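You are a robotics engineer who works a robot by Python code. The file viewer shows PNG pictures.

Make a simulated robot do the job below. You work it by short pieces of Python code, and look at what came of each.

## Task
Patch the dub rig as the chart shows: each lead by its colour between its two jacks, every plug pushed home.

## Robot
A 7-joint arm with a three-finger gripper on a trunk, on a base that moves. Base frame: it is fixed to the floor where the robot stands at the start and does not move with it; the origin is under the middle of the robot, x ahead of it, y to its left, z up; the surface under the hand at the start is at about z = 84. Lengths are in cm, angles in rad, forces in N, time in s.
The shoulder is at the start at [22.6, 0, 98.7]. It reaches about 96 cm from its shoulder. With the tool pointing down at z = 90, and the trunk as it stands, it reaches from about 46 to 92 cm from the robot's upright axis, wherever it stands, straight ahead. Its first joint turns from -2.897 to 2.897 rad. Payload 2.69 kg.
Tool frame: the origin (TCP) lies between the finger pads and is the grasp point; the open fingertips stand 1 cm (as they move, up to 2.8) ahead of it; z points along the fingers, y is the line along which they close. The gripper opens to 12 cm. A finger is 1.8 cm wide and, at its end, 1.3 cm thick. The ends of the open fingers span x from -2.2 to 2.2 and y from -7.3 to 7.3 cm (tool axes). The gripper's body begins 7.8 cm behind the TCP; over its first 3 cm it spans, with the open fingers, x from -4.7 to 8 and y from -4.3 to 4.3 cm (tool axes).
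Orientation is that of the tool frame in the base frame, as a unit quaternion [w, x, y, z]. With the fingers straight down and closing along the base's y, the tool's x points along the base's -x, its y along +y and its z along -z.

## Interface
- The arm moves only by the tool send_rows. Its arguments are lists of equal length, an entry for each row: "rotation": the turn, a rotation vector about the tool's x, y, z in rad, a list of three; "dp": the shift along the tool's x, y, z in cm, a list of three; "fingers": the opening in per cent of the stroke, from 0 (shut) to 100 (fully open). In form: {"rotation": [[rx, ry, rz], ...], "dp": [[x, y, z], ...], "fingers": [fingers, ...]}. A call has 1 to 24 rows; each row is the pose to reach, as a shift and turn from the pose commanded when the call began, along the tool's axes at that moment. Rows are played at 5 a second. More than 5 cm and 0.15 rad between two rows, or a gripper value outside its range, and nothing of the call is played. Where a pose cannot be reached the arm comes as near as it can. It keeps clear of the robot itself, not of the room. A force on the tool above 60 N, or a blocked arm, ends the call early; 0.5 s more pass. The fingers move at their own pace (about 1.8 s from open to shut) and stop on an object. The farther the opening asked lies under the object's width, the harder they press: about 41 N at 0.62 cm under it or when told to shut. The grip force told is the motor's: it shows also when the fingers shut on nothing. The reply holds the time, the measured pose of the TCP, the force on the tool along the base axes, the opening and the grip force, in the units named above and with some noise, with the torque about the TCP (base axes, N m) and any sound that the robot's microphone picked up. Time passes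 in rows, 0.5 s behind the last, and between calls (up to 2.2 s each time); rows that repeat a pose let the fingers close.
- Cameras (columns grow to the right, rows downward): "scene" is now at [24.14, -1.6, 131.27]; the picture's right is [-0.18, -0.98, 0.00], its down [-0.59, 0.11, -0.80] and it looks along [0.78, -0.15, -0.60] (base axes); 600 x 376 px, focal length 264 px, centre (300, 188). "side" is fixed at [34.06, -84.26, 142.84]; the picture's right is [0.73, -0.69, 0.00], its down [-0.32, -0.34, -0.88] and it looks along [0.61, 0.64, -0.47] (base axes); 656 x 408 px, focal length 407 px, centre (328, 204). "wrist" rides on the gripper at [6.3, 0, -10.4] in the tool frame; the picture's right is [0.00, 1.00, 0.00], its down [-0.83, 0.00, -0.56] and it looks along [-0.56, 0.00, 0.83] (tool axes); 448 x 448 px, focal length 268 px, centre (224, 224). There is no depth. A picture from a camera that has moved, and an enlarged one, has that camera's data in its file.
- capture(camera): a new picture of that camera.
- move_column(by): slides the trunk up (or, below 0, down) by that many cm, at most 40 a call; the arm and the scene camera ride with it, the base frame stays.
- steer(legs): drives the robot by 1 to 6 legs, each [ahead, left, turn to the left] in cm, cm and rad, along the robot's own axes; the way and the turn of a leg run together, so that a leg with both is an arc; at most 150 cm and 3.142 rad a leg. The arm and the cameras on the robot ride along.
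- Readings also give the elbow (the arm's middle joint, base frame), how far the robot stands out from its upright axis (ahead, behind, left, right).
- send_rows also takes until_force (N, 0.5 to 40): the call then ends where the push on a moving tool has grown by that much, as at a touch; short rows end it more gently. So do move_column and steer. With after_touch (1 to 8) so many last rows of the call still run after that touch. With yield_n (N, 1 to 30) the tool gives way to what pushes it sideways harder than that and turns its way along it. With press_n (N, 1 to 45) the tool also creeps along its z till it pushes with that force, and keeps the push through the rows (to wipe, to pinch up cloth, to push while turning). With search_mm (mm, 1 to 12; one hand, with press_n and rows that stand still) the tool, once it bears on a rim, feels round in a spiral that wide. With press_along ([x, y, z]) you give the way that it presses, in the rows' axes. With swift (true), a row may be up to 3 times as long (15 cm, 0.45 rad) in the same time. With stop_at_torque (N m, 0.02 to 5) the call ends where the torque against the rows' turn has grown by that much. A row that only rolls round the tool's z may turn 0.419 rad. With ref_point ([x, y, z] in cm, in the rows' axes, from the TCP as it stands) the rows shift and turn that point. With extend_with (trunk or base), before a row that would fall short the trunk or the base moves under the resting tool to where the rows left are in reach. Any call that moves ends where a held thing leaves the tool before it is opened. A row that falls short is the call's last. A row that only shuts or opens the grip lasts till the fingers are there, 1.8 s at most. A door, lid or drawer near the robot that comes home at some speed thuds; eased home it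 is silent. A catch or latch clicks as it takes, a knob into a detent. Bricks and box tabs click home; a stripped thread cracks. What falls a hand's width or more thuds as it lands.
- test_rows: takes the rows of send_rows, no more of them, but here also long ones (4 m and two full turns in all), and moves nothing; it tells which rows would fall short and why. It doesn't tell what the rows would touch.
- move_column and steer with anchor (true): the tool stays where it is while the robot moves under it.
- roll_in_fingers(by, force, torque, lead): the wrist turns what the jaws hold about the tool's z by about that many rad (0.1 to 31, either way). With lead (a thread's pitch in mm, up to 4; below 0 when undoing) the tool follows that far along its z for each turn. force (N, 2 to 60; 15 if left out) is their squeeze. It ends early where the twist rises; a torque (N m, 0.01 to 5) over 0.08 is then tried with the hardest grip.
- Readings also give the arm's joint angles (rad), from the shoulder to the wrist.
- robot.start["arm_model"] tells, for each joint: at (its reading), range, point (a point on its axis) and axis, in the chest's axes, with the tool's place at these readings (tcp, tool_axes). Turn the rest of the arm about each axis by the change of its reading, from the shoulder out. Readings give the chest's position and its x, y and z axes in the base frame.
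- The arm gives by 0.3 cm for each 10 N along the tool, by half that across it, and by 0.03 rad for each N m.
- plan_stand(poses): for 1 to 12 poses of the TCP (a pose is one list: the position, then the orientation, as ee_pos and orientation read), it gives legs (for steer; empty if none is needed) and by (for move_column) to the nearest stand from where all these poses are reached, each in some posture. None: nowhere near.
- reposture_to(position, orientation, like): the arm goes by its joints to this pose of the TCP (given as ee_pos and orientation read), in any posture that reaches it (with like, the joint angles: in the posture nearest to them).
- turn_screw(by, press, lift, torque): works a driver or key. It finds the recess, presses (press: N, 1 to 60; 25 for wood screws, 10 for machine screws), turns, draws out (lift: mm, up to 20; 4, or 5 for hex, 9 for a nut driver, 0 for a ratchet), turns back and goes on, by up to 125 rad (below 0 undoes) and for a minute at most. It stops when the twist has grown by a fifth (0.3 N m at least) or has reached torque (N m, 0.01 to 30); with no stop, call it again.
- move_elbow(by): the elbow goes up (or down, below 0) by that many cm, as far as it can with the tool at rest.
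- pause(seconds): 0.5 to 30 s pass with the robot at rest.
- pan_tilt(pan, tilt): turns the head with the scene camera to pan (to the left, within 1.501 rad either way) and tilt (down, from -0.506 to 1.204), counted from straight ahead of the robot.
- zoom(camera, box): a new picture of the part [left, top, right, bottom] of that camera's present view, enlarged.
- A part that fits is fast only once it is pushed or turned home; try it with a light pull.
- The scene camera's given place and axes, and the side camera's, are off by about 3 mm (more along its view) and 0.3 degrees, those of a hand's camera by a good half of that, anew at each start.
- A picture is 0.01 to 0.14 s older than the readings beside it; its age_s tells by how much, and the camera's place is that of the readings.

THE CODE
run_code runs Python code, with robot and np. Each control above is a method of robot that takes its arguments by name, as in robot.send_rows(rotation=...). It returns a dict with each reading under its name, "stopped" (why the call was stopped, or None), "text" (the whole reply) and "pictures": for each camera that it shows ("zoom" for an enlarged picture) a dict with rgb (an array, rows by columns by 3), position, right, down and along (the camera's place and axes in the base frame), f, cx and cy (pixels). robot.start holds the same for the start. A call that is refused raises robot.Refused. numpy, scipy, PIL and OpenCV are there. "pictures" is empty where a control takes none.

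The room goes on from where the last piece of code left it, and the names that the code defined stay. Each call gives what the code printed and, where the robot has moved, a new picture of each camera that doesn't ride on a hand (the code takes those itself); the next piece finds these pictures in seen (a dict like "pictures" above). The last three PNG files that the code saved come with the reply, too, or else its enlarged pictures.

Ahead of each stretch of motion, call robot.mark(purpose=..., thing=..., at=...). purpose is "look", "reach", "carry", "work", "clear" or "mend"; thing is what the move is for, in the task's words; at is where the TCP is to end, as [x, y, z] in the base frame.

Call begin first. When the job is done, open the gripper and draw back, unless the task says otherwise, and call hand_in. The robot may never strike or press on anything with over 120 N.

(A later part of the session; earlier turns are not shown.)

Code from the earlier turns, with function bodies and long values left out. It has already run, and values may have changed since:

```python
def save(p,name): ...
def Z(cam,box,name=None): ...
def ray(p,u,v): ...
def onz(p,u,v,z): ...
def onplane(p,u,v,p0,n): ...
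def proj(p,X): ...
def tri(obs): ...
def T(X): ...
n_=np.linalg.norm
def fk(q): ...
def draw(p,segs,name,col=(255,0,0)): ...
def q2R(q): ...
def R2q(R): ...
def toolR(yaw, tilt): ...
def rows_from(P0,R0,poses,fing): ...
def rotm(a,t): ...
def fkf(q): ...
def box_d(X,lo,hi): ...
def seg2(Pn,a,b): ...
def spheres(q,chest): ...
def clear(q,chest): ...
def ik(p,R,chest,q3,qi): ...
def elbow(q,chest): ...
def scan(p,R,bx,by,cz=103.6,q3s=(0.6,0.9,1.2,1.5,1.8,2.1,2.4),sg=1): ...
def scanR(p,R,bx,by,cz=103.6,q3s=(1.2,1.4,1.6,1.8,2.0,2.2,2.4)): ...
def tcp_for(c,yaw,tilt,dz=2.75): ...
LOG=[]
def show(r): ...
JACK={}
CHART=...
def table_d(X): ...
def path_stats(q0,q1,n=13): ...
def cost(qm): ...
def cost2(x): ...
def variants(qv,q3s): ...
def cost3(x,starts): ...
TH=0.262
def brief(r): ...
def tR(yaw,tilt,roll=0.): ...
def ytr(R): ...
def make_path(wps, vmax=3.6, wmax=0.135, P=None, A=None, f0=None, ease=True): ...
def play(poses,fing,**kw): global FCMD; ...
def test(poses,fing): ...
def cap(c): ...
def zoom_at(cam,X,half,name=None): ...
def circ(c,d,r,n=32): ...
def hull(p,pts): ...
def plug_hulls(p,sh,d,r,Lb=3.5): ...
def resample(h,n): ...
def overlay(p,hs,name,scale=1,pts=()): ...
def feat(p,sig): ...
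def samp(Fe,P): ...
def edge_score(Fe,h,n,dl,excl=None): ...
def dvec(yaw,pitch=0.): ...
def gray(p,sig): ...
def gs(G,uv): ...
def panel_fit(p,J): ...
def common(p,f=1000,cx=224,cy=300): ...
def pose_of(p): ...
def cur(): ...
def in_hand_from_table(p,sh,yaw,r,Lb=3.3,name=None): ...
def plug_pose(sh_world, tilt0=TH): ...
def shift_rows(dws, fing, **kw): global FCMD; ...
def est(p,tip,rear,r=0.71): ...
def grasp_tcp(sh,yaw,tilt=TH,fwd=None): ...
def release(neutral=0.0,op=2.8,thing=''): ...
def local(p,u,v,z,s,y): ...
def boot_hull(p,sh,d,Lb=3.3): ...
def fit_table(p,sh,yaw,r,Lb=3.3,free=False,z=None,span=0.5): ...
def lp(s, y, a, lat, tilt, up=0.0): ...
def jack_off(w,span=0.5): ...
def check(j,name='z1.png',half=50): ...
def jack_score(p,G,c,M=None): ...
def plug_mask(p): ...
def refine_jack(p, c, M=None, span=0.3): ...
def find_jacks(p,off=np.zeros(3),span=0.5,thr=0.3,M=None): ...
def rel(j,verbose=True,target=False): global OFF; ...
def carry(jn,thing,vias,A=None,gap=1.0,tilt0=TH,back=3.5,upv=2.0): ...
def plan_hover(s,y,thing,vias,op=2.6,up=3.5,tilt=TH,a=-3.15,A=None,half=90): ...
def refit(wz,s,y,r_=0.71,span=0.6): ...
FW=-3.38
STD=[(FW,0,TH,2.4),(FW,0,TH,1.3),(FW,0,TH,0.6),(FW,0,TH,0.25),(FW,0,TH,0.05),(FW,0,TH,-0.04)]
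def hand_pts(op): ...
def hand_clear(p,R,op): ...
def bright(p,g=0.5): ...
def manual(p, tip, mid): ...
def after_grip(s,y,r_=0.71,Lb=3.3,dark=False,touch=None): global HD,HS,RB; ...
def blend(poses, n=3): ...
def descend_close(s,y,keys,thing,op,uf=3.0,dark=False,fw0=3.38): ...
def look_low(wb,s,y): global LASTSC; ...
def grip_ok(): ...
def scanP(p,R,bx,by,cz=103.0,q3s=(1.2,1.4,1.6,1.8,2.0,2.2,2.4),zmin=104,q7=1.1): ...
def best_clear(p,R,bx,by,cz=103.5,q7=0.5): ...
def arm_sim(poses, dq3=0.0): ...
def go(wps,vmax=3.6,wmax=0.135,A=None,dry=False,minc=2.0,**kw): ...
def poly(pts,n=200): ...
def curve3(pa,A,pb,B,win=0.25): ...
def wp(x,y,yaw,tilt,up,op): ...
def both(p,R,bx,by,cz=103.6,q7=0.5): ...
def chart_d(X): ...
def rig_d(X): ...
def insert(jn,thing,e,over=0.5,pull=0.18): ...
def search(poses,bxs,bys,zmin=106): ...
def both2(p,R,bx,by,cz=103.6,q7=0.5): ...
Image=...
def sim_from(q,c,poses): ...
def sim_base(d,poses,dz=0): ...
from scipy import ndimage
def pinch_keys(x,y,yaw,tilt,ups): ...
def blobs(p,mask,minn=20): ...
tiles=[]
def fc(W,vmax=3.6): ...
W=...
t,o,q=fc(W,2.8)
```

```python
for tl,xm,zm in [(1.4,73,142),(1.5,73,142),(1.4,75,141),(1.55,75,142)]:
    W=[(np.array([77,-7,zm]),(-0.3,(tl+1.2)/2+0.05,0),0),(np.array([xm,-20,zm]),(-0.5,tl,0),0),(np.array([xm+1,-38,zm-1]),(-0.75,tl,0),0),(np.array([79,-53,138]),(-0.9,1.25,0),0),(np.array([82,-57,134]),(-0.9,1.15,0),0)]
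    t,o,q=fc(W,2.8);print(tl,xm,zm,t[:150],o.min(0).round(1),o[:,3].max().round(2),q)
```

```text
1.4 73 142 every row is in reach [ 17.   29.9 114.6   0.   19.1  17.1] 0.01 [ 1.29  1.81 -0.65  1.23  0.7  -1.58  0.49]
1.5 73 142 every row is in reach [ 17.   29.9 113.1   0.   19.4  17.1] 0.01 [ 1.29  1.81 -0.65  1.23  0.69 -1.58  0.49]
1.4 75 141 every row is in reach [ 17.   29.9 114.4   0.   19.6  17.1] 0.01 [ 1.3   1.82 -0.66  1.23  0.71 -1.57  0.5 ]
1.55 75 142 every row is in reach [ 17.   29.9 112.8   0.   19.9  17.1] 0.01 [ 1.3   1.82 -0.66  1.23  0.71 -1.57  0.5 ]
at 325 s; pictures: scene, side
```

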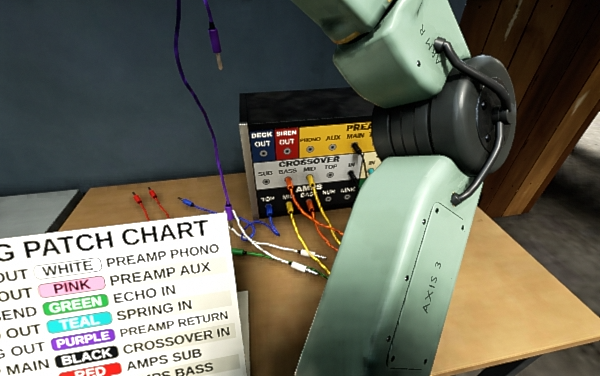

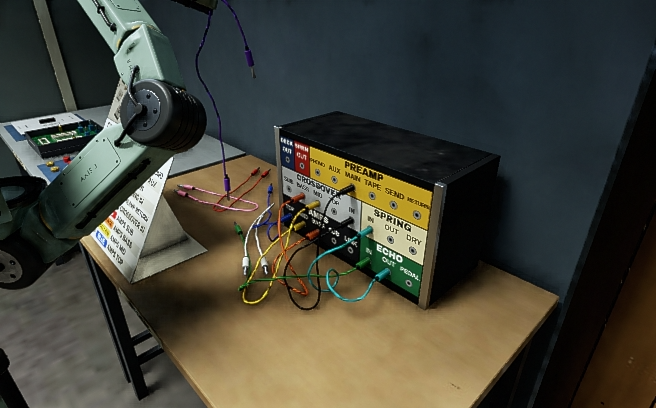

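```python
tl,xm,zm=1.4,73,142
W=[(np.array([77,-7,zm]),(-0.3,(tl+1.2)/2+0.05,0),0),(np.array([xm,-20,zm]),(-0.5,tl,0),0),(np.array([xm+1,-38,zm-1]),(-0.75,tl,0),0),(np.array([79,-53,138]),(-0.9,1.25,0),0),(np.array([82,-57,134]),(-0.9,1.15,0),0)]
r=go(W,vmax=3.3)
a=zoom_at('side',np.array([82,-57,98.]),150,'z2.png')
```

```text
rows 22 hand rig/chart [20.3 25.2] arm chart/rig [17.  29.9] elbow z end 114.6
t 332.3 p [82.17, -56.99, 134.03] ytr [-0.907, 1.157, 0.004] F [-0.2, -0.2, -0.5] T [0.02, -0.02, 0.04] w 0.37 41.0 
   q [ 1.36  1.86 -0.74  1.25  0.8  -1.53  0.56] elbow [45.12, -37.52, 115.8] cz 103.32 clr [16.8 30. ] ["joints allow a turn about the tool's z of: [3.491, -1.222]"]
at 333 s; pictures: scene, side, z2.png
```

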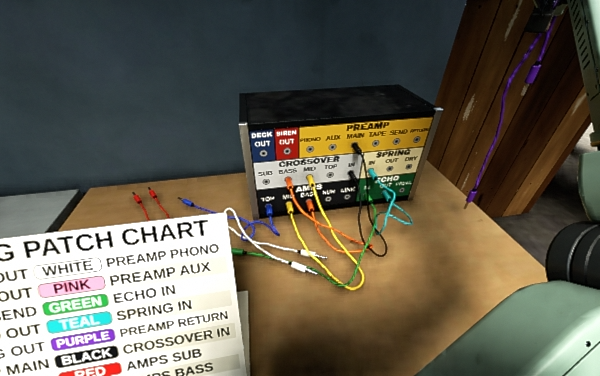

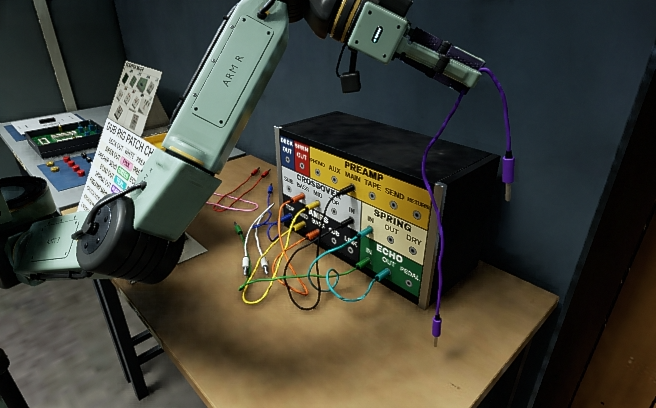

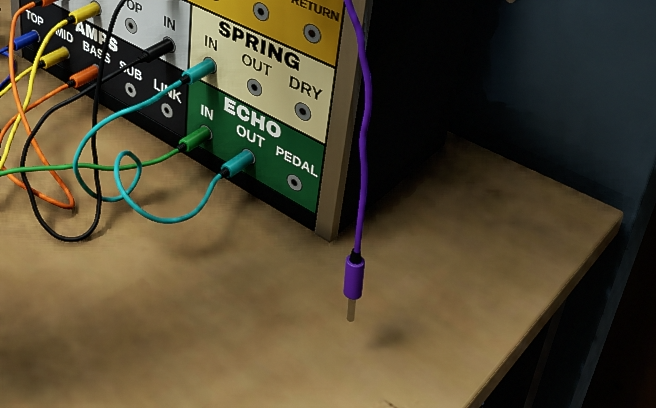

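```python
def pur(p):
    im=np.asarray(p['rgb']).astype(float);m=(im[...,2]>im[...,1]+35)&(im[...,0]>im[...,1]+12)
    return ndimage.binary_opening(m,np.ones((5,5)))
XS=[]
for i in range(5):
    a=cap('side');b=cap('scene')
    ba=[x for x in blobs(a,pur(a),15) if x[0]>380];bb=[x for x in blobs(b,ndimage.binary_opening((np.asarray(b['rgb']).astype(float)[...,2]>np.asarray(b['rgb']).astype(float)[...,1]+30),np.ones((4,4))),10) if x[0]>440]
    print(ba,bb)
    try: print([tri([(a,*x[:2]),(b,*y[:2])]) for x,y in zip(ba,bb)])
    except Exception as ex: print(ex)
zoom_at('scene',np.array([77,-13,86.]),85,'z1.png');zoom_at('side',np.array([77,-13,86.]),75,'z2.png');zoom_at('scene',np.array([92,3,86.]),55,'z3.png')
```

```text
[(506, 169, 265), (433, 326, 120)] [(540, 54, 16), (531, 73, 155), (510, 80, 16), (470, 196, 66)]
[(array([ 85.44, -64.42, 123.75]), [2.0, 2.0]), (array([ 75.06, -62.87, 115.04]), [11.27, 11.27])]
[(506, 169, 262), (427, 323, 114)] [(545, 38, 30), (530, 73, 151), (502, 100, 20), (500, 106, 16), (465, 196, 44)]
[(array([ 85.31, -64.35, 125.25]), [3.36, 3.36]), (array([ 74.76, -62.19, 115.16]), [11.21, 11.21])]
[(506, 169, 266), (420, 319, 93)] [(544, 38, 27), (524, 56, 16), (529, 73, 155), (461, 198, 44)]
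[(array([ 85.45, -64.29, 125.21]), [3.38, 3.38]), (array([ 74.64, -60.56, 116.94]), [12.71, 12.71])]
[(506, 169, 269), (420, 169, 45), (420, 320, 92)] [(542, 50, 16), (531, 73, 155), (502, 96, 16), (500, 108, 16), (464, 198, 57)]
[(array([ 85.31, -64.45, 124.16]), [2.33, 2.33]), (array([ 78.41, -55.98, 122.68]), [1.52, 1.52]), (array([ 77.35, -60.04, 111.01]), [10.23, 10.23])]
[(506, 170, 265), (436, 278, 30), (429, 324, 106)] [(542, 50, 16), (531, 73, 155), (510, 80, 16), (502, 102, 24), (469, 196, 59)]
[(array([ 85.3 , -64.48, 124.1 ]), [2.39, 2.39]), (array([ 77.33, -61.39, 116.58]), [8.35, 8.35]), (array([ 76.98, -61.19, 113.17]), [11.47, 11.47])]
at 337 s; pictures: z1.png, z2.png, z3.png
```

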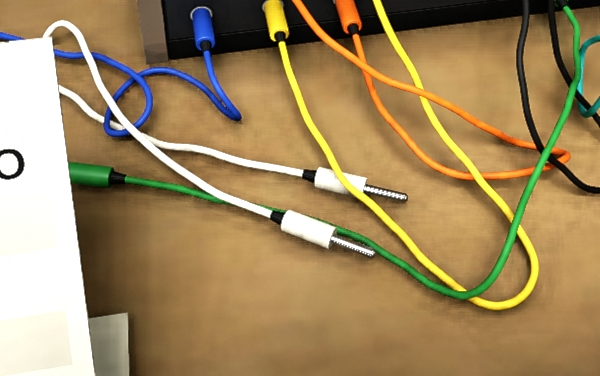

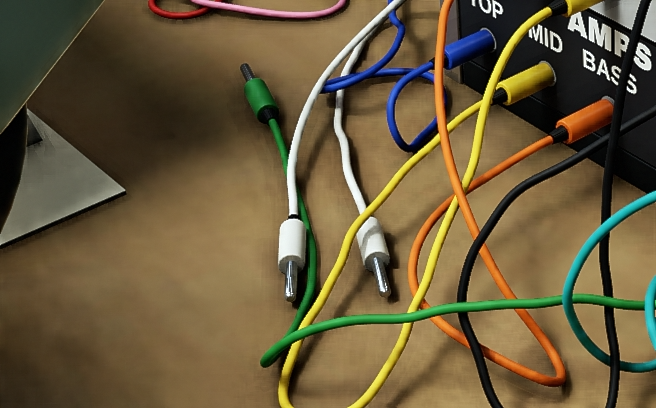

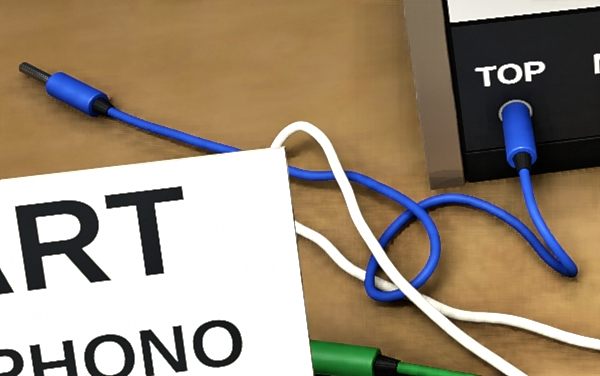

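```python
print(tri([(a,426,322),(b,465,197)]),tri([(a,506,169),(b,531,73)]))
W=[(np.array([80,-55.5,130]),(-0.95,1.1,0),0),(np.array([74,-50,123]),(-1.1,0.95,0),0),(np.array([68,-45,113]),(-1.3,0.7,0),0)]
t,o,q=fc(W,2.2);print(t[:150],o.min(0).round(1),o[:,3].max().round(2),q)
W2=W+[(np.array([63,-41,104]),(-1.3,0.55,0),0),(np.array([56,-36,95]),(-1.2,0.4,0),0)]
t,o,q=fc(W2,2.2);print(t[:150],o.min(0).round(1),o[:,3].max().round(2),q)
```

```text
(array([ 81.95, -58.23,  92.76]), [0.26, 0.26]) (array([ 85.93, -64.23, 121.75]), [0.32, 0.32])
every row is in reach [ 16.6  26.  110.3   0.   26.3  17. ] 0.06 [ 1.72  1.79 -0.95  1.93  1.26 -2.01  1.33]
every row is in reach [ 16.6  26.  100.5   0.   26.3  17. ] 0.07 [ 2.06  1.44 -1.04  2.45  1.47 -1.99  1.45]
at 340 s; pictures: scene, side
```

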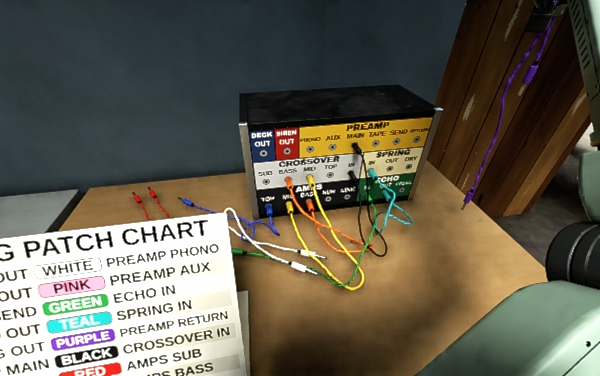

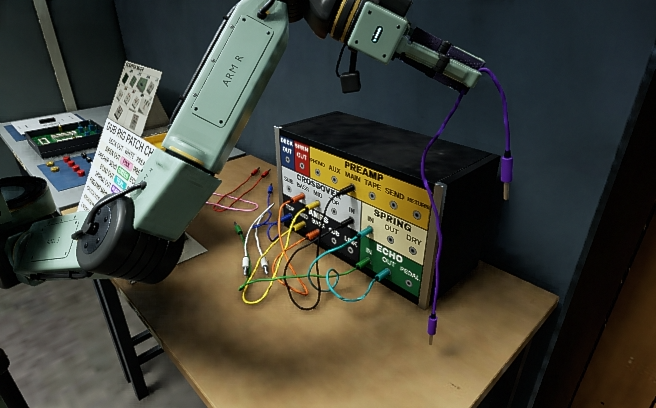

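```python
W=[(np.array([81,-56.2,129.5]),(-0.93,1.12,0),0),(np.array([74,-50,123]),(-1.1,0.98,0),0),(np.array([68,-45,113]),(-1.3,0.75,0),0)]
r=go(W,vmax=2.4)
a=zoom_at('side',np.array([75,-53,92.]),150,'z2.png')
```

```text
rows 15 hand rig/chart [15.8 29.5] arm chart/rig [16.6 26. ] elbow z end 112.6
t 343.0 p [67.8, -45.16, 113.11] ytr [-1.296, 0.741, 0.001] F [0.7, 0.6, -0.4] T [0.05, 0.04, 0.0] w 0.37 40.4 
   q [ 1.82  1.92 -1.03  1.96  1.35 -1.84  1.4 ] elbow [30.94, -37.83, 117.33] cz 103.32 clr [16.8 26.2] ["joints allow a turn about the tool's z of: [1.571, -0.349]"]
at 343 s; pictures: scene, side, z2.png
```

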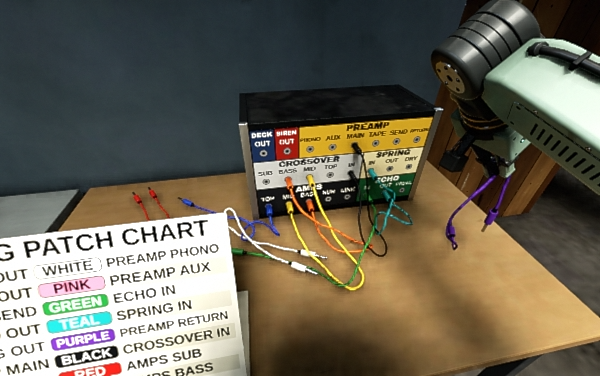

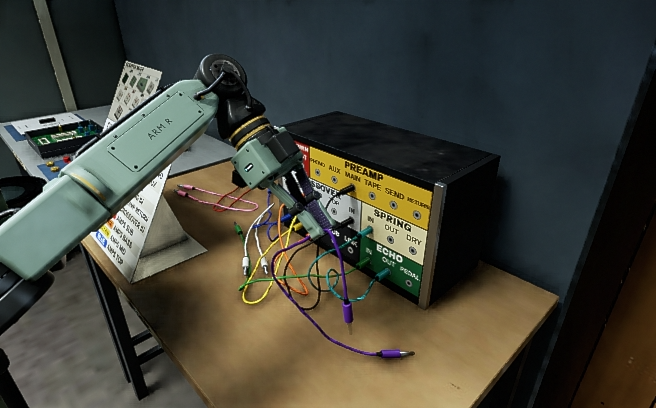

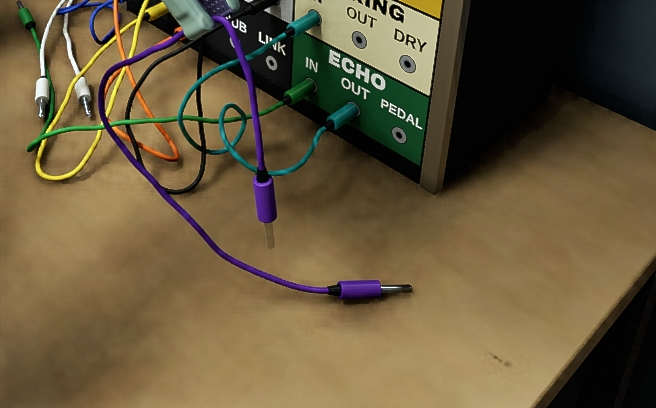

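```python
W=[(np.array([63.5,-44.5,103]),(-1.3,0.55,0),0),(np.array([61,-38.5,95.5]),(-1.25,0.35,0),0),(np.array([59,-33,89]),(-1.25,0.2,0),0)]
t,o,q=fc(W,2.2);print(t[:150],o.min(0).round(1),o[:,3].max().round(2),q)
r=go(W,vmax=2.4)
a=zoom_at('side',np.array([68,-45,86.]),130,'z2.png')
```

```text
every row is in reach [ 16.7  26.2 102.8   0.   42.1  17. ] 0.0 [ 2.    1.52 -1.26  2.39  1.56 -1.82  1.6 ]
rows 15 hand rig/chart [22.  20.8] arm chart/rig [16.7 26.2] elbow z end 102.8
t 346.6 p [59.14, -32.98, 88.99] ytr [-1.249, 0.206, 0.003] F [0.8, -1.4, 1.9] T [0.01, -0.02, -0.02] w 0.37 40.7 
   q [ 2.04  1.67 -1.32  2.39  1.62 -1.68  1.61] elbow [22.98, -38.81, 107.52] cz 103.24 clr [16.9 29.7] ["joints allow a turn about the tool's z of: [1.396, -4.538]"]
at 347 s; pictures: scene, side, z2.png
```

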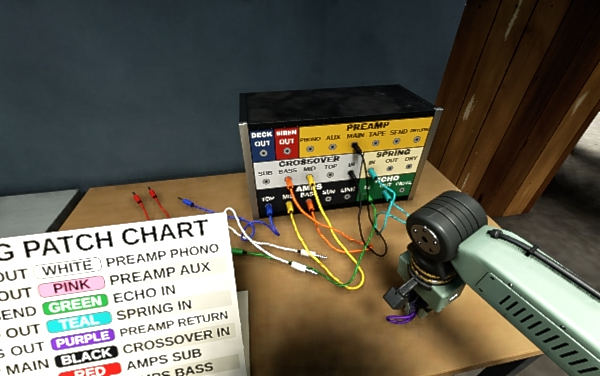

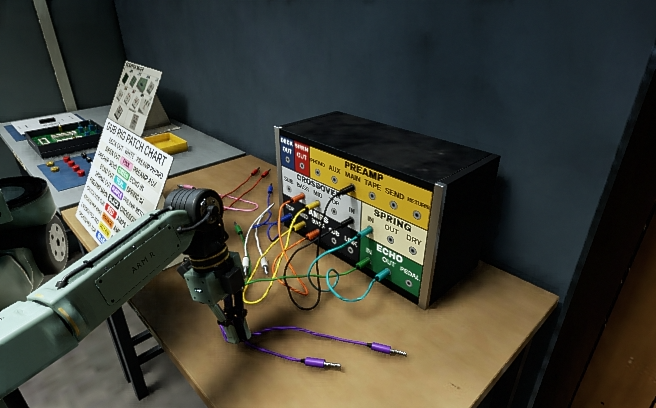

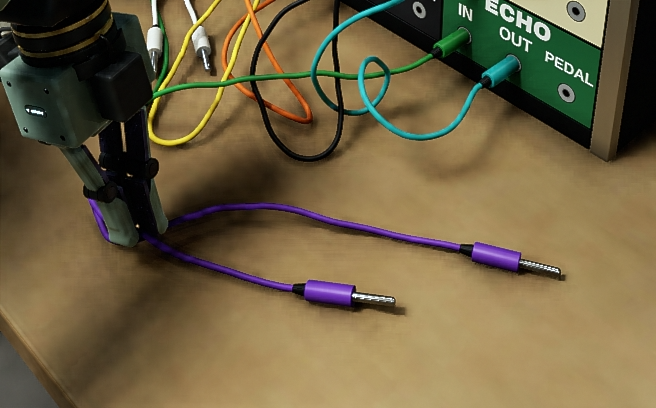

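```python
sp,yp,L_=est(a,(396,300),(305,290));print(sp,yp,L_)
P,R=cur();robot.mark(purpose='clear',thing='purple lead',at=(P+[0,0,5]).tolist())
r=shift_rows([[0,0,0.2],[0,0,0.8]],[12,2.8/12*100])
a=zoom_at('side',np.array([68,-45,86.]),130,'z2.png')
```

```text
[ 67.94 -47.72  84.71] -0.8932708784301356 6.387500694848942
t 347.3 p [59.16, -33.05, 89.78] ytr [-1.249, 0.206, 0.005] F [0.8, -0.1, -0.6] T [0.02, -0.04, 0.01] w 2.79 0.1 
   q [ 2.04  1.67 -1.3   2.38  1.64 -1.69  1.61] elbow [23.19, -38.73, 108.06] cz 103.24 clr [16.9 29.7] ["joints allow a turn about the tool's z of: [1.396, -4.538]"]
at 347 s; pictures: scene, side, z2.png
```

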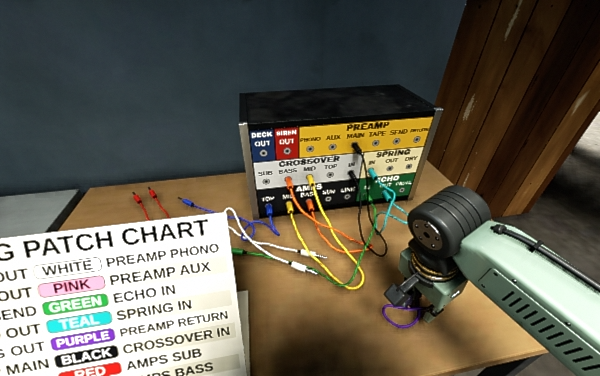

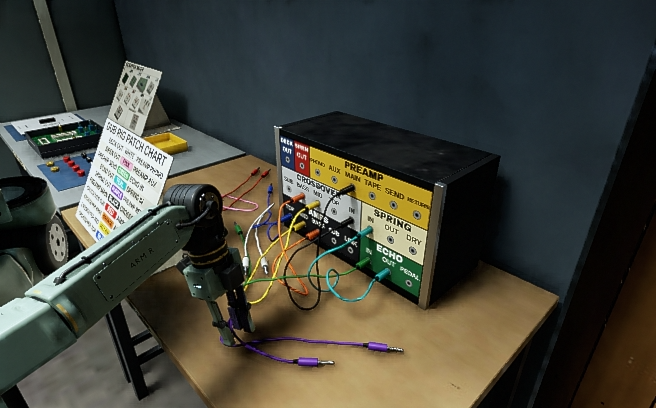

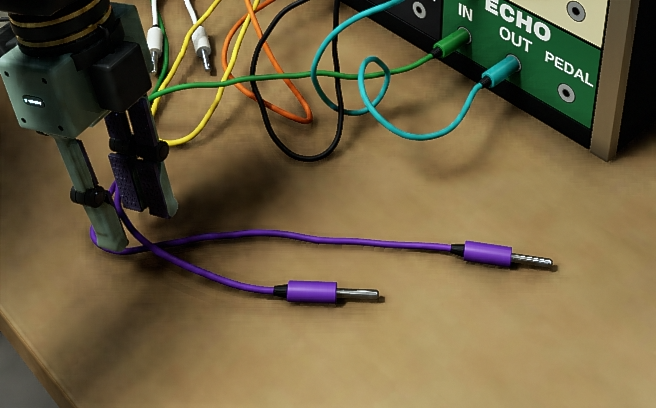

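```python
w=cap('wrist');save(bright(w,0.7),'z1.png');P,R=cur();zoom_at('scene',P+[0,2,-2],45,'z2.png');zoom_at('side',P+[0,1,-1],45,'z3.png')
```

```text
at 347 s; pictures: z1.png, z2.png, z3.png
```

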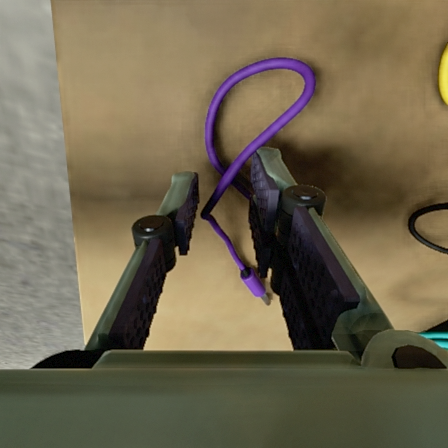

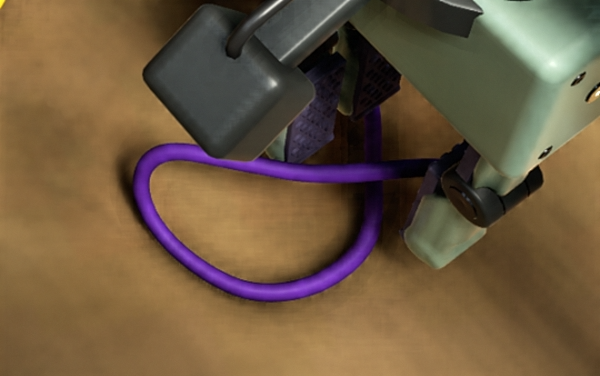

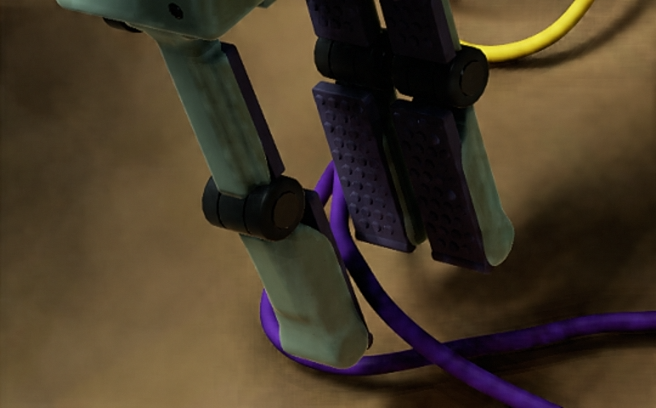

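```python
sp,yp,L_=est(a,(379,294),(288,291));print(sp,yp,L_)
wz=plan_hover(sp,yp,'purple lead',[(P+[0.5,-1.2,3.2],(-1.2,0.22,0),2.8)],op=2.8,a=FW)
```

```text
[ 67.25 -46.74  84.71] -0.7999326248066232 6.349874625893825
rows 7 hand rig/chart [23.6 20.9] arm chart/rig [16.8 26.3] elbow z end 105.8
t 349.2 p [65.05, -44.43, 90.67] ytr [-0.801, 0.262, 0.004] F [0.2, 0.2, -0.2] T [-0.01, 0.04, 0.01] w 2.79 0.0 
   q [ 1.97  1.61 -1.33  2.03  1.52 -1.6   0.86] elbow [25.03, -39.45, 105.98] cz 103.51 clr [17.1 26.6] ["joints allow a turn about the tool's z of: [2.094, -3.84]"]
at 349 s; pictures: scene, side, z1.png
```

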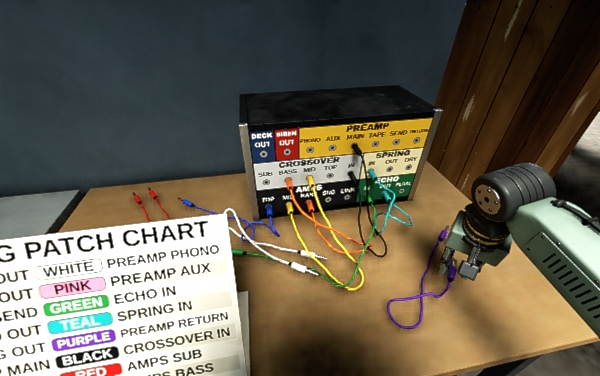

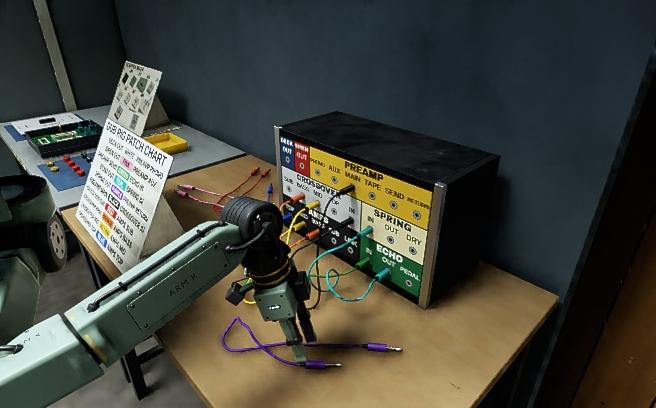

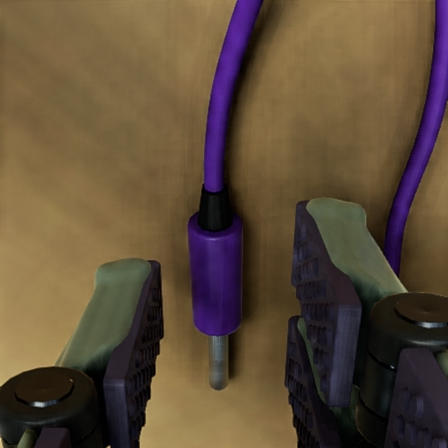

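```python
s2,y2=manual(wz,(219,390),(215,228));sp,yp=refit(wz,s2,y2,span=0.2);print(s2,y2,local(wz,392,270,84.2,sp,yp))
wz=descend_close(sp,yp,STD,'purple lead',2.8,dark=True)
print(wz is not None and grip_ok())
```

```text
plug [ 68.09 -47.88  84.71] -0.788 score 9.2
[ 68.17 -47.97  84.71] -0.7882452626233984 [-1.46  4.96]
t 351.5 p [65.7, -45.58, 87.27] ytr [-0.794, 0.265, 0.0] F [0.5, 0.8, 3.4] T [0.06, -0.04, -0.02] w 2.79 0.0 
   q [ 1.96  1.56 -1.39  2.01  1.44 -1.56  0.84] elbow [25.76, -39.65, 104.09] cz 103.52 clr [17.1 25.9] ["joints allow a turn about the tool's z of: [2.269, -3.84]"] 
forward 3.28 left -0.01 dyaw 0.005 up 0.03 score 9.3
t 352.7 p [65.87, -45.58, 87.32] ytr [-0.795, 0.265, 0.0] F [0.3, 1.2, 0.8] T [0.03, 0.01, 0.0] w 1.42 40.7 
   q [ 1.96  1.56 -1.39  2.01  1.44 -1.56  0.84] elbow [25.76, -39.65, 104.09] cz 103.51 clr [17.1 25.9] ['mean force: [0.63, 0.32, 1.49]', "joints allow a turn about the tool's z of: [2.269, -3.84]"] 
HS [-2.56 -0.13  3.37] HD [-0.965, -0.005, 0.264] P [ 65.81 -45.61  87.28] forward 3.35
True
at 353 s; pictures: scene, side, z1.png, z3.png, z2.png
```

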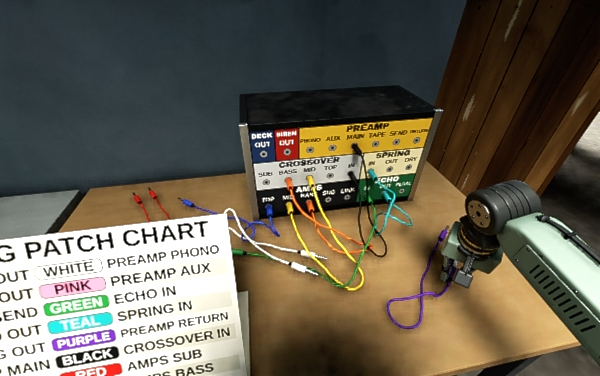

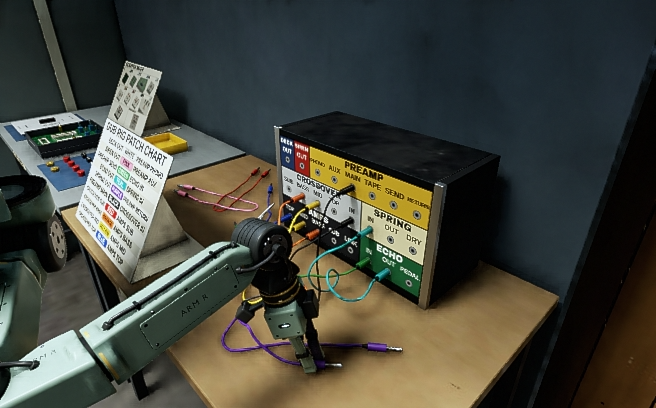

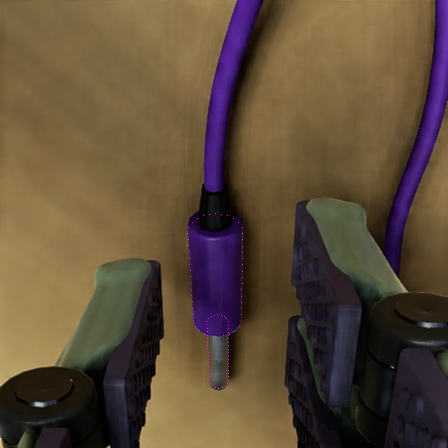

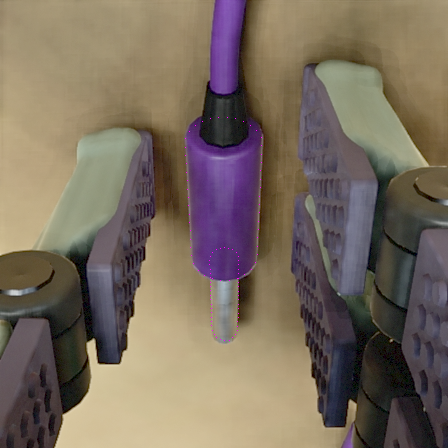

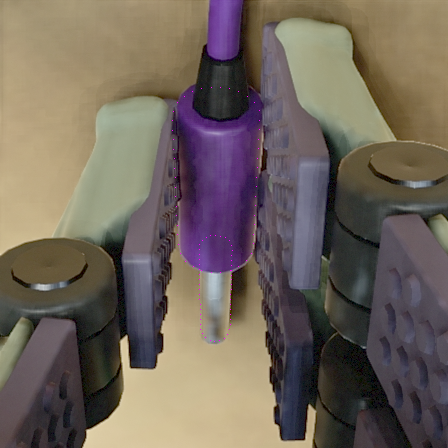

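```python
P,R=cur();print(JACK['SPRING OUT'],CHART if len(str(CHART))<900 else '')
e=carry('SPRING OUT','purple lead',[(P+[0.8,0,4],(-0.7,TH,0),0),(np.array([73,-43.5,99.5]),(-0.35,TH,0),0)],back=4,upv=1.8)
```

```text
[ 92.77 -41.32  96.58] {'white': ('DECK OUT', 'PREAMP PHONO'), 'pink': ('SIREN OUT', 'PREAMP AUX'), 'green': ('PREAMP SEND', 'ECHO IN'), 'teal': ('ECHO OUT', 'SPRING IN'), 'purple': ('SPRING OUT', 'PREAMP RETURN'), 'black': ('PREAMP MAIN', 'CROSSOVER IN'), 'red': ('CROSSOVER SUB', 'AMPS SUB'), 'orange': ('CROSSOVER BASS', 'AMPS BASS'), 'yellow': ('CROSSOVER MID', 'AMPS MID'), 'blue': ('CROSSOVER TOP', 'AMPS TOP')}
rows 11 hand rig/chart [ 3.9 34.8] arm chart/rig [16.8  7.2] elbow z end 109.9
t 355.5 p [85.68, -41.28, 99.1] ytr [-0.001, 0.269, 0.006] F [-0.8, -0.2, -0.5] T [-0.04, -0.03, 0.0] w 1.42 40.7 
   q [ 1.4   1.72 -1.26  1.4   1.67 -1.63  0.04] elbow [45.23, -39.12, 109.82] cz 103.48 clr [17.1  7.4] ["joints allow a turn about the tool's z of: [2.967, -2.967]"] 
jacks 4 T res [0.03 0.01 0.05 0.  ] off [ 0.1  -0.07 -0.05] shoulder-jack [-3.89 -0.13 -0.07] dir [1.0, -0.003, 0.001]
at 355 s; pictures: scene, side, z1.png
```

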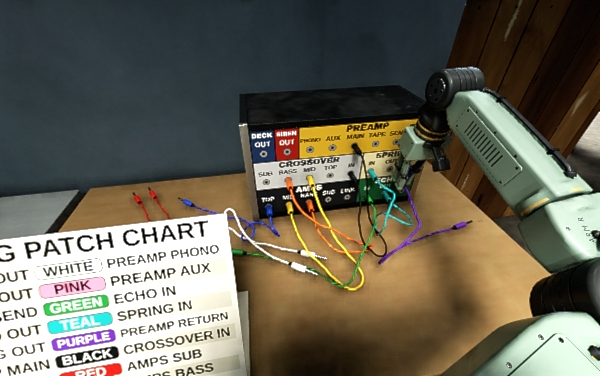

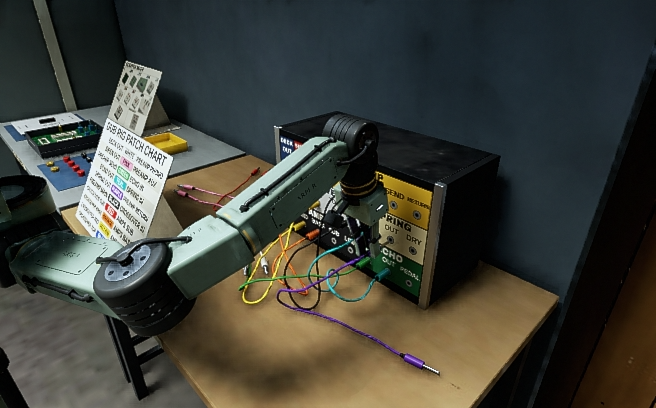

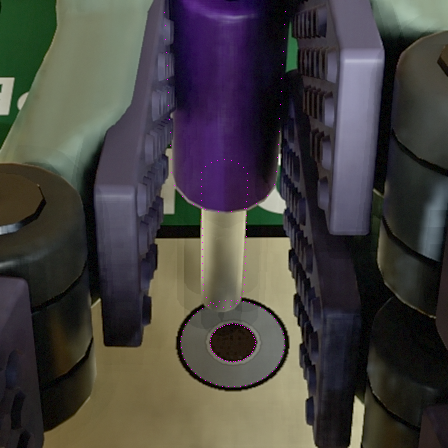

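```python
ok=insert('SPRING OUT','purple lead',e)
a=zoom_at('side',np.array([76,-58,85.]),60,'z2.png')
```

```text
t 357.3 p [88.36, -41.14, 99.23] ytr [-0.001, 0.265, 0.004] F [-3.8, 0.2, 0.4] T [0.0, 0.02, -0.02] w 1.42 41.0 
   q [ 1.32  1.73 -1.27  1.3   1.64 -1.63  0.02] elbow [48.19, -38.52, 110.12] cz 103.48 clr [17.1  4.9] ["joints allow a turn about the tool's z of: [2.967, -2.967]"] 
jacks 4  res [0.03 0.06 0.03 0.06] off [ 0.08  0.13 -0.07] shoulder-jack [-1.22  0.04  0.02] dir [1.0, -0.0, -0.001]
t 359.1 p [89.73, -41.18, 99.2] ytr [-0.004, 0.259, 0.002] F [-11.5, -0.8, 0.4] T [0.03, 0.19, 0.01] w 1.42 40.5 
   q [ 1.27  1.73 -1.28  1.24  1.63 -1.64  0.01] elbow [49.58, -37.92, 110.24] cz 103.49 clr [17.   3.4] ["joints allow a turn about the tool's z of: [2.967, -2.967]", 'heard: snap'] 
jacks 4  res [0.05 0.07 0.04 0.05] off [ 0.05  0.07 -0.02] shoulder-jack [ 0.05 -0.    0.04] dir [1.0, -0.002, -0.01]
t 360.0 p [89.59, -41.11, 99.22] ytr [-0.004, 0.271, 0.001] F [5.6, -3.3, 0.0] T [-0.04, -0.13, -0.13] w 1.42 41.6 
   q [ 1.29  1.72 -1.27  1.26  1.63 -1.63  0.02] elbow [49.32, -38.27, 110.04] cz 103.51 clr [16.9  3.7] ['mean force: [6.05, -3.49, 0.65]', "joints allow a turn about the tool's z of: [2.967, -2.967]"] 
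jacks 4  res [0.06 0.09 0.05 0.07] off [ 0.02 -0.18 -0.02] shoulder-jack [ 0.06 -0.    0.02] dir [1.0, -0.003, 0.004]
HOLDS
at 360 s; pictures: scene, side, z1.png, z2.png
```

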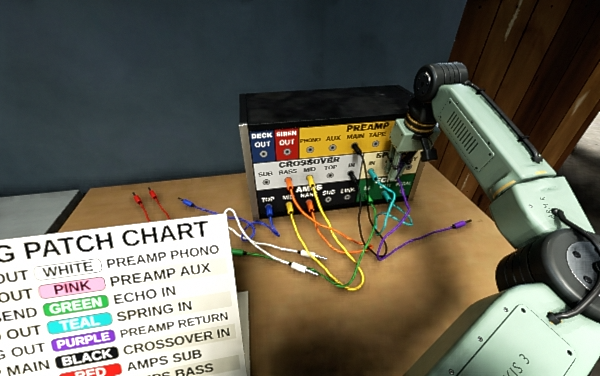

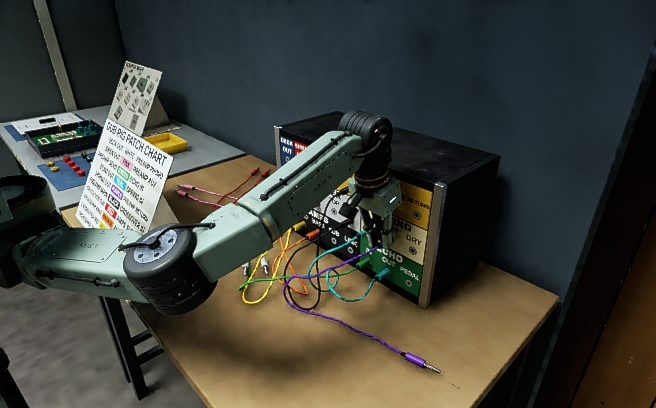

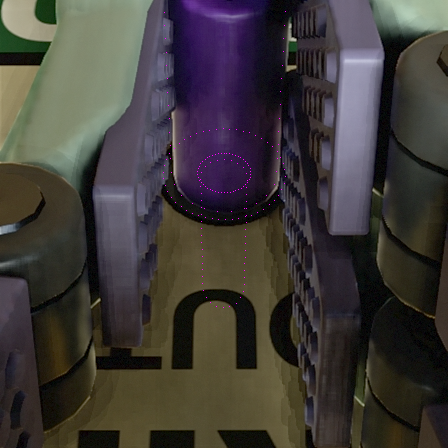

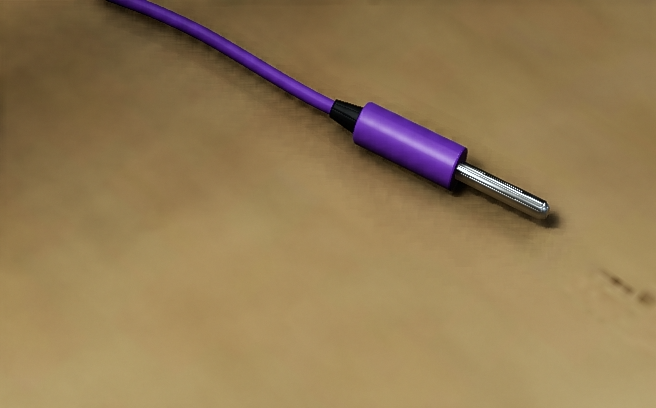

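```python
sp,yp,L_=est(a,(551,212),(361,123));print(sp,yp,L_)
pp,Rp=plug_pose(JACK['PREAMP RETURN']+[0.6,0,0]);print(test([(pp,Rp)],[0]))
release(0.18,2.8,'purple lead');P,R=cur()
wz=plan_hover(sp,yp,'purple lead',[(P+[-1.8,0,3],(0,TH,0),2.8),(np.array([84,-47,103.]),(-0.3,TH,0),2.8),(np.array([78.5,-55,97.]),(-0.9,TH,0),2.8)],op=2.8,a=FW)
```

```text
[ 80.44 -59.92  84.71] -1.3364580272608109 6.393103586635793
every row is in reach
t 360.7 p [89.6, -41.04, 99.19] ytr [-0.002, 0.263, 0.0] F [0.5, -0.3, 0.0] T [0.01, -0.02, 0.01] w 2.79 0.2 
   q [ 1.28  1.73 -1.27  1.26  1.63 -1.64  0.02] elbow [49.27, -37.68, 109.86] cz 103.51 clr [17.   3.6] ["joints allow a turn about the tool's z of: [2.967, -2.967]"] 
rows 13 hand rig/chart [ 0.5 38.2] arm chart/rig [16.9  4.1] elbow z end 108.0
t 363.8 p [79.86, -56.81, 90.66] ytr [-1.338, 0.255, 0.007] F [0.3, 0.5, -0.2] T [-0.02, -0.01, -0.02] w 2.79 0.2 
   q [ 1.44  1.69 -1.46  1.2   1.42 -1.59  1.1 ] elbow [44.3, -39.82, 108.31] cz 103.57 clr [17.  9.] ["joints allow a turn about the tool's z of: [1.92, -4.014]"]
at 364 s; pictures: scene, side, z1.png
```

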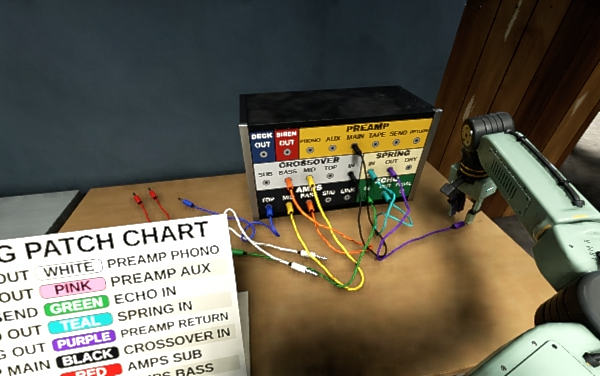

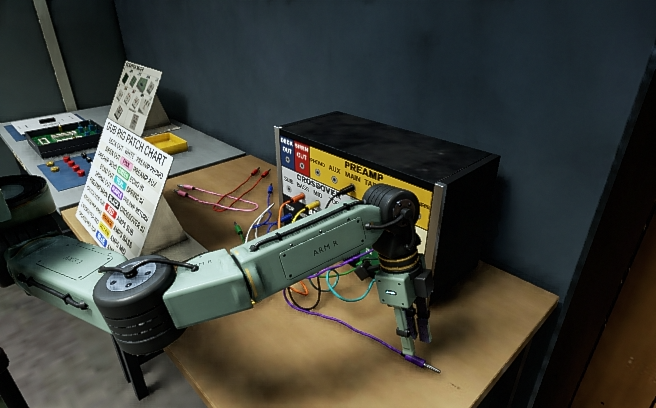

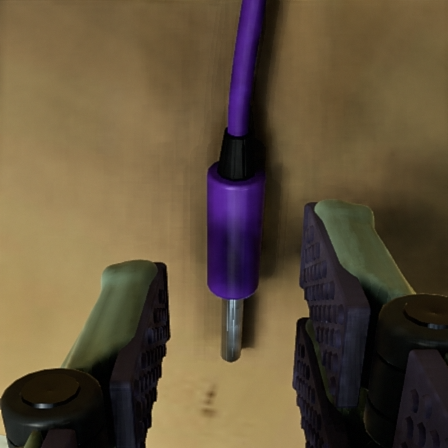

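```python
s2,y2=manual(wz,(231,362),(236,176));sp,yp=refit(bright(wz,0.7),s2,y2,span=0.2);print(s2,y2)
wz=descend_close(sp,yp,STD,'purple lead',2.8,dark=True)
if wz is not None and grip_ok():
    P,R=cur()
    e=carry('PREAMP RETURN','purple lead',[(P+[-0.3,0.8,4],(-1.25,TH,0),0),(np.array([78.5,-52,100.5]),(-0.65,TH,0),0)],back=4,upv=0.5)
```

```text
plug [ 80.67 -59.85  84.71] -1.358 score 10.3
[ 80.69 -59.94  84.71] -1.3541974765265685
t 366.0 p [80.03, -56.52, 87.36] ytr [-1.356, 0.264, 0.002] F [-0.4, 0.3, -0.5] T [0.01, -0.01, -0.02] w 2.79 0.1 
   q [ 1.44  1.68 -1.52  1.24  1.42 -1.54  1.15] elbow [44.29, -39.9, 106.61] cz 102.88 clr [16.6  8.8] ["joints allow a turn about the tool's z of: [1.92, -4.014]"] 
forward 3.49 left 0.03 dyaw -0.012 up 0.08 score 9.2
t 367.1 p [80.04, -56.54, 87.36] ytr [-1.366, 0.262, 0.002] F [0.0, -0.6, 0.7] T [-0.02, 0.01, 0.05] w 1.44 41.0 
   q [ 1.44  1.68 -1.52  1.23  1.41 -1.54  1.16] elbow [44.18, -40.14, 106.82] cz 102.93 clr [16.7  8.8] ['mean force: [-0.1, 0.0, 0.1]', "joints allow a turn about the tool's z of: [1.92, -4.014]"] 
HS [-2.66 -0.06  3.45] HD [-0.966, -0.009, 0.257] P [ 80.14 -56.48  87.36] forward 3.46
rows 14 hand rig/chart [ 4.  42.3] arm chart/rig [16.3  8.7] elbow z end 114.8
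t 370.4 p [85.33, -46.78, 107.41] ytr [0.009, 0.261, -0.005] F [0.8, -0.5, -0.4] T [-0.01, -0.03, 0.02] w 1.44 40.1 
   q [ 1.31  1.86 -1.22  1.05  1.71 -1.75 -0.18] elbow [48.26, -37.26, 114.28] cz 103.27 clr [16.8 11.6] ["joints allow a turn about the tool's z of: [3.142, -2.793]"] 
jacks 4 T res [0.03 0.02 0.04 0.01] off [ 0.17  0.01 -0.01] shoulder-jack [-4.19  0.16 -0.07] dir [1.0, 0.004, 0.0]
at 370 s; pictures: scene, side, z3.png, z2.png, z1.png
```

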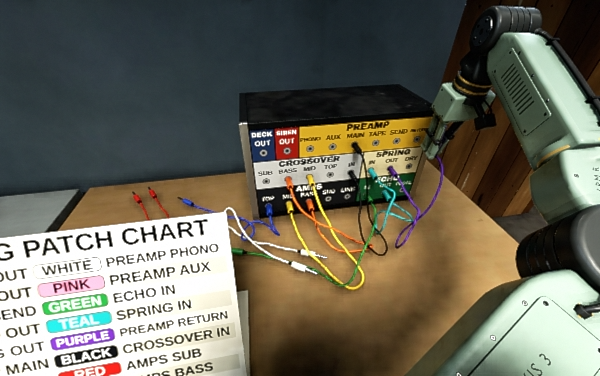

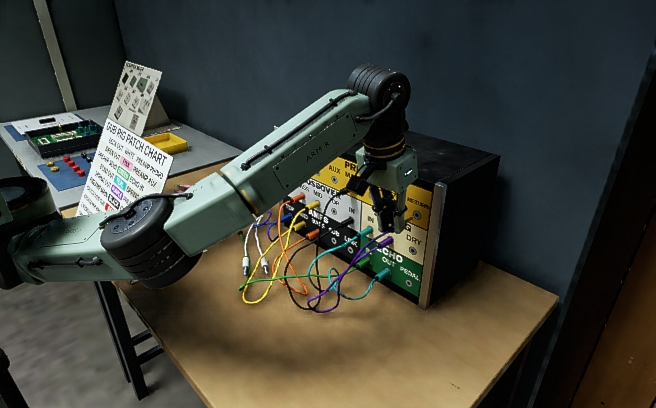

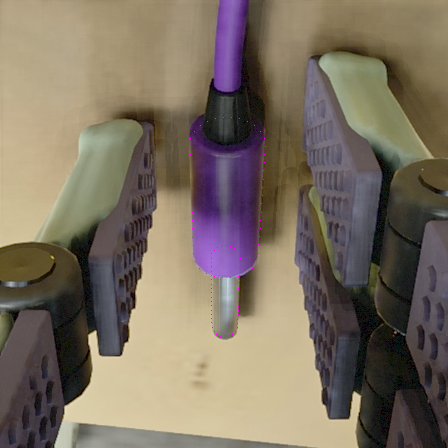

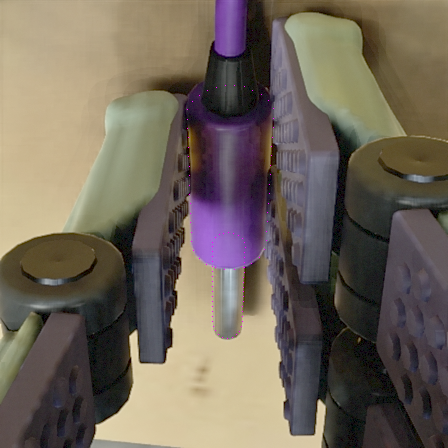

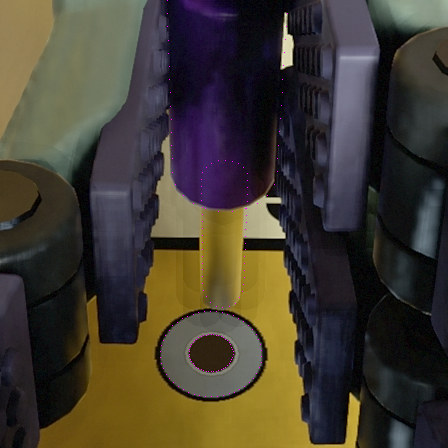

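```python
ok=insert('PREAMP RETURN','purple lead',e+[0,-0.04,0])
a=zoom_at('side',np.array([77,-8,85.]),45,'z2.png');b=zoom_at('scene',np.array([77,-8,85.]),50,'z3.png')
```

```text
t 372.4 p [88.49, -46.86, 107.4] ytr [0.014, 0.259, -0.002] F [-4.7, 2.6, 0.1] T [0.06, 0.1, 0.18] w 1.44 40.6 
   q [ 1.19  1.87 -1.24  0.88  1.67 -1.76 -0.25] elbow [51.66, -35.22, 115.05] cz 103.27 clr [16.9  9.5] ["joints allow a turn about the tool's z of: [3.316, -2.618]"] 
jacks 1  res [0.01] off [ 0.04  0.01 -0.  ] shoulder-jack [-1.01  0.11 -0.06] dir [1.0, 0.01, -0.004]
t 374.2 p [89.61, -46.94, 107.49] ytr [0.012, 0.253, -0.002] F [-9.1, 1.9, -0.2] T [0.05, 0.19, 0.11] w 1.44 40.6 
   q [ 1.14  1.87 -1.26  0.8   1.65 -1.76 -0.27] elbow [53.56, -34.4, 115.13] cz 103.18 clr [16.8  8.6] ["joints allow a turn about the tool's z of: [3.316, -2.618]", 'heard: snap'] 
jacks 2  res [0.03 0.02] off [ 0.15 -0.03  0.  ] shoulder-jack [0.11 0.01 0.01] dir [1.0, 0.006, -0.009]
t 375.1 p [89.58, -46.93, 107.44] ytr [0.009, 0.263, -0.005] F [1.7, 1.5, -0.4] T [0.04, -0.03, 0.02] w 1.44 41.2 
   q [ 1.15  1.87 -1.25  0.83  1.65 -1.75 -0.26] elbow [53.06, -34.59, 114.76] cz 103.24 clr [16.8  8.8] ['mean force: [1.76, 1.3, 0.43]', "joints allow a turn about the tool's z of: [3.316, -2.618]"] 
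jacks 2  res [0.01 0.01] off [0.01 0.09 0.  ] shoulder-jack [ 0.08 -0.02 -0.  ] dir [1.0, 0.008, 0.0]
HOLDS
at 375 s; pictures: scene, side, z1.png, z2.png, z3.png
```

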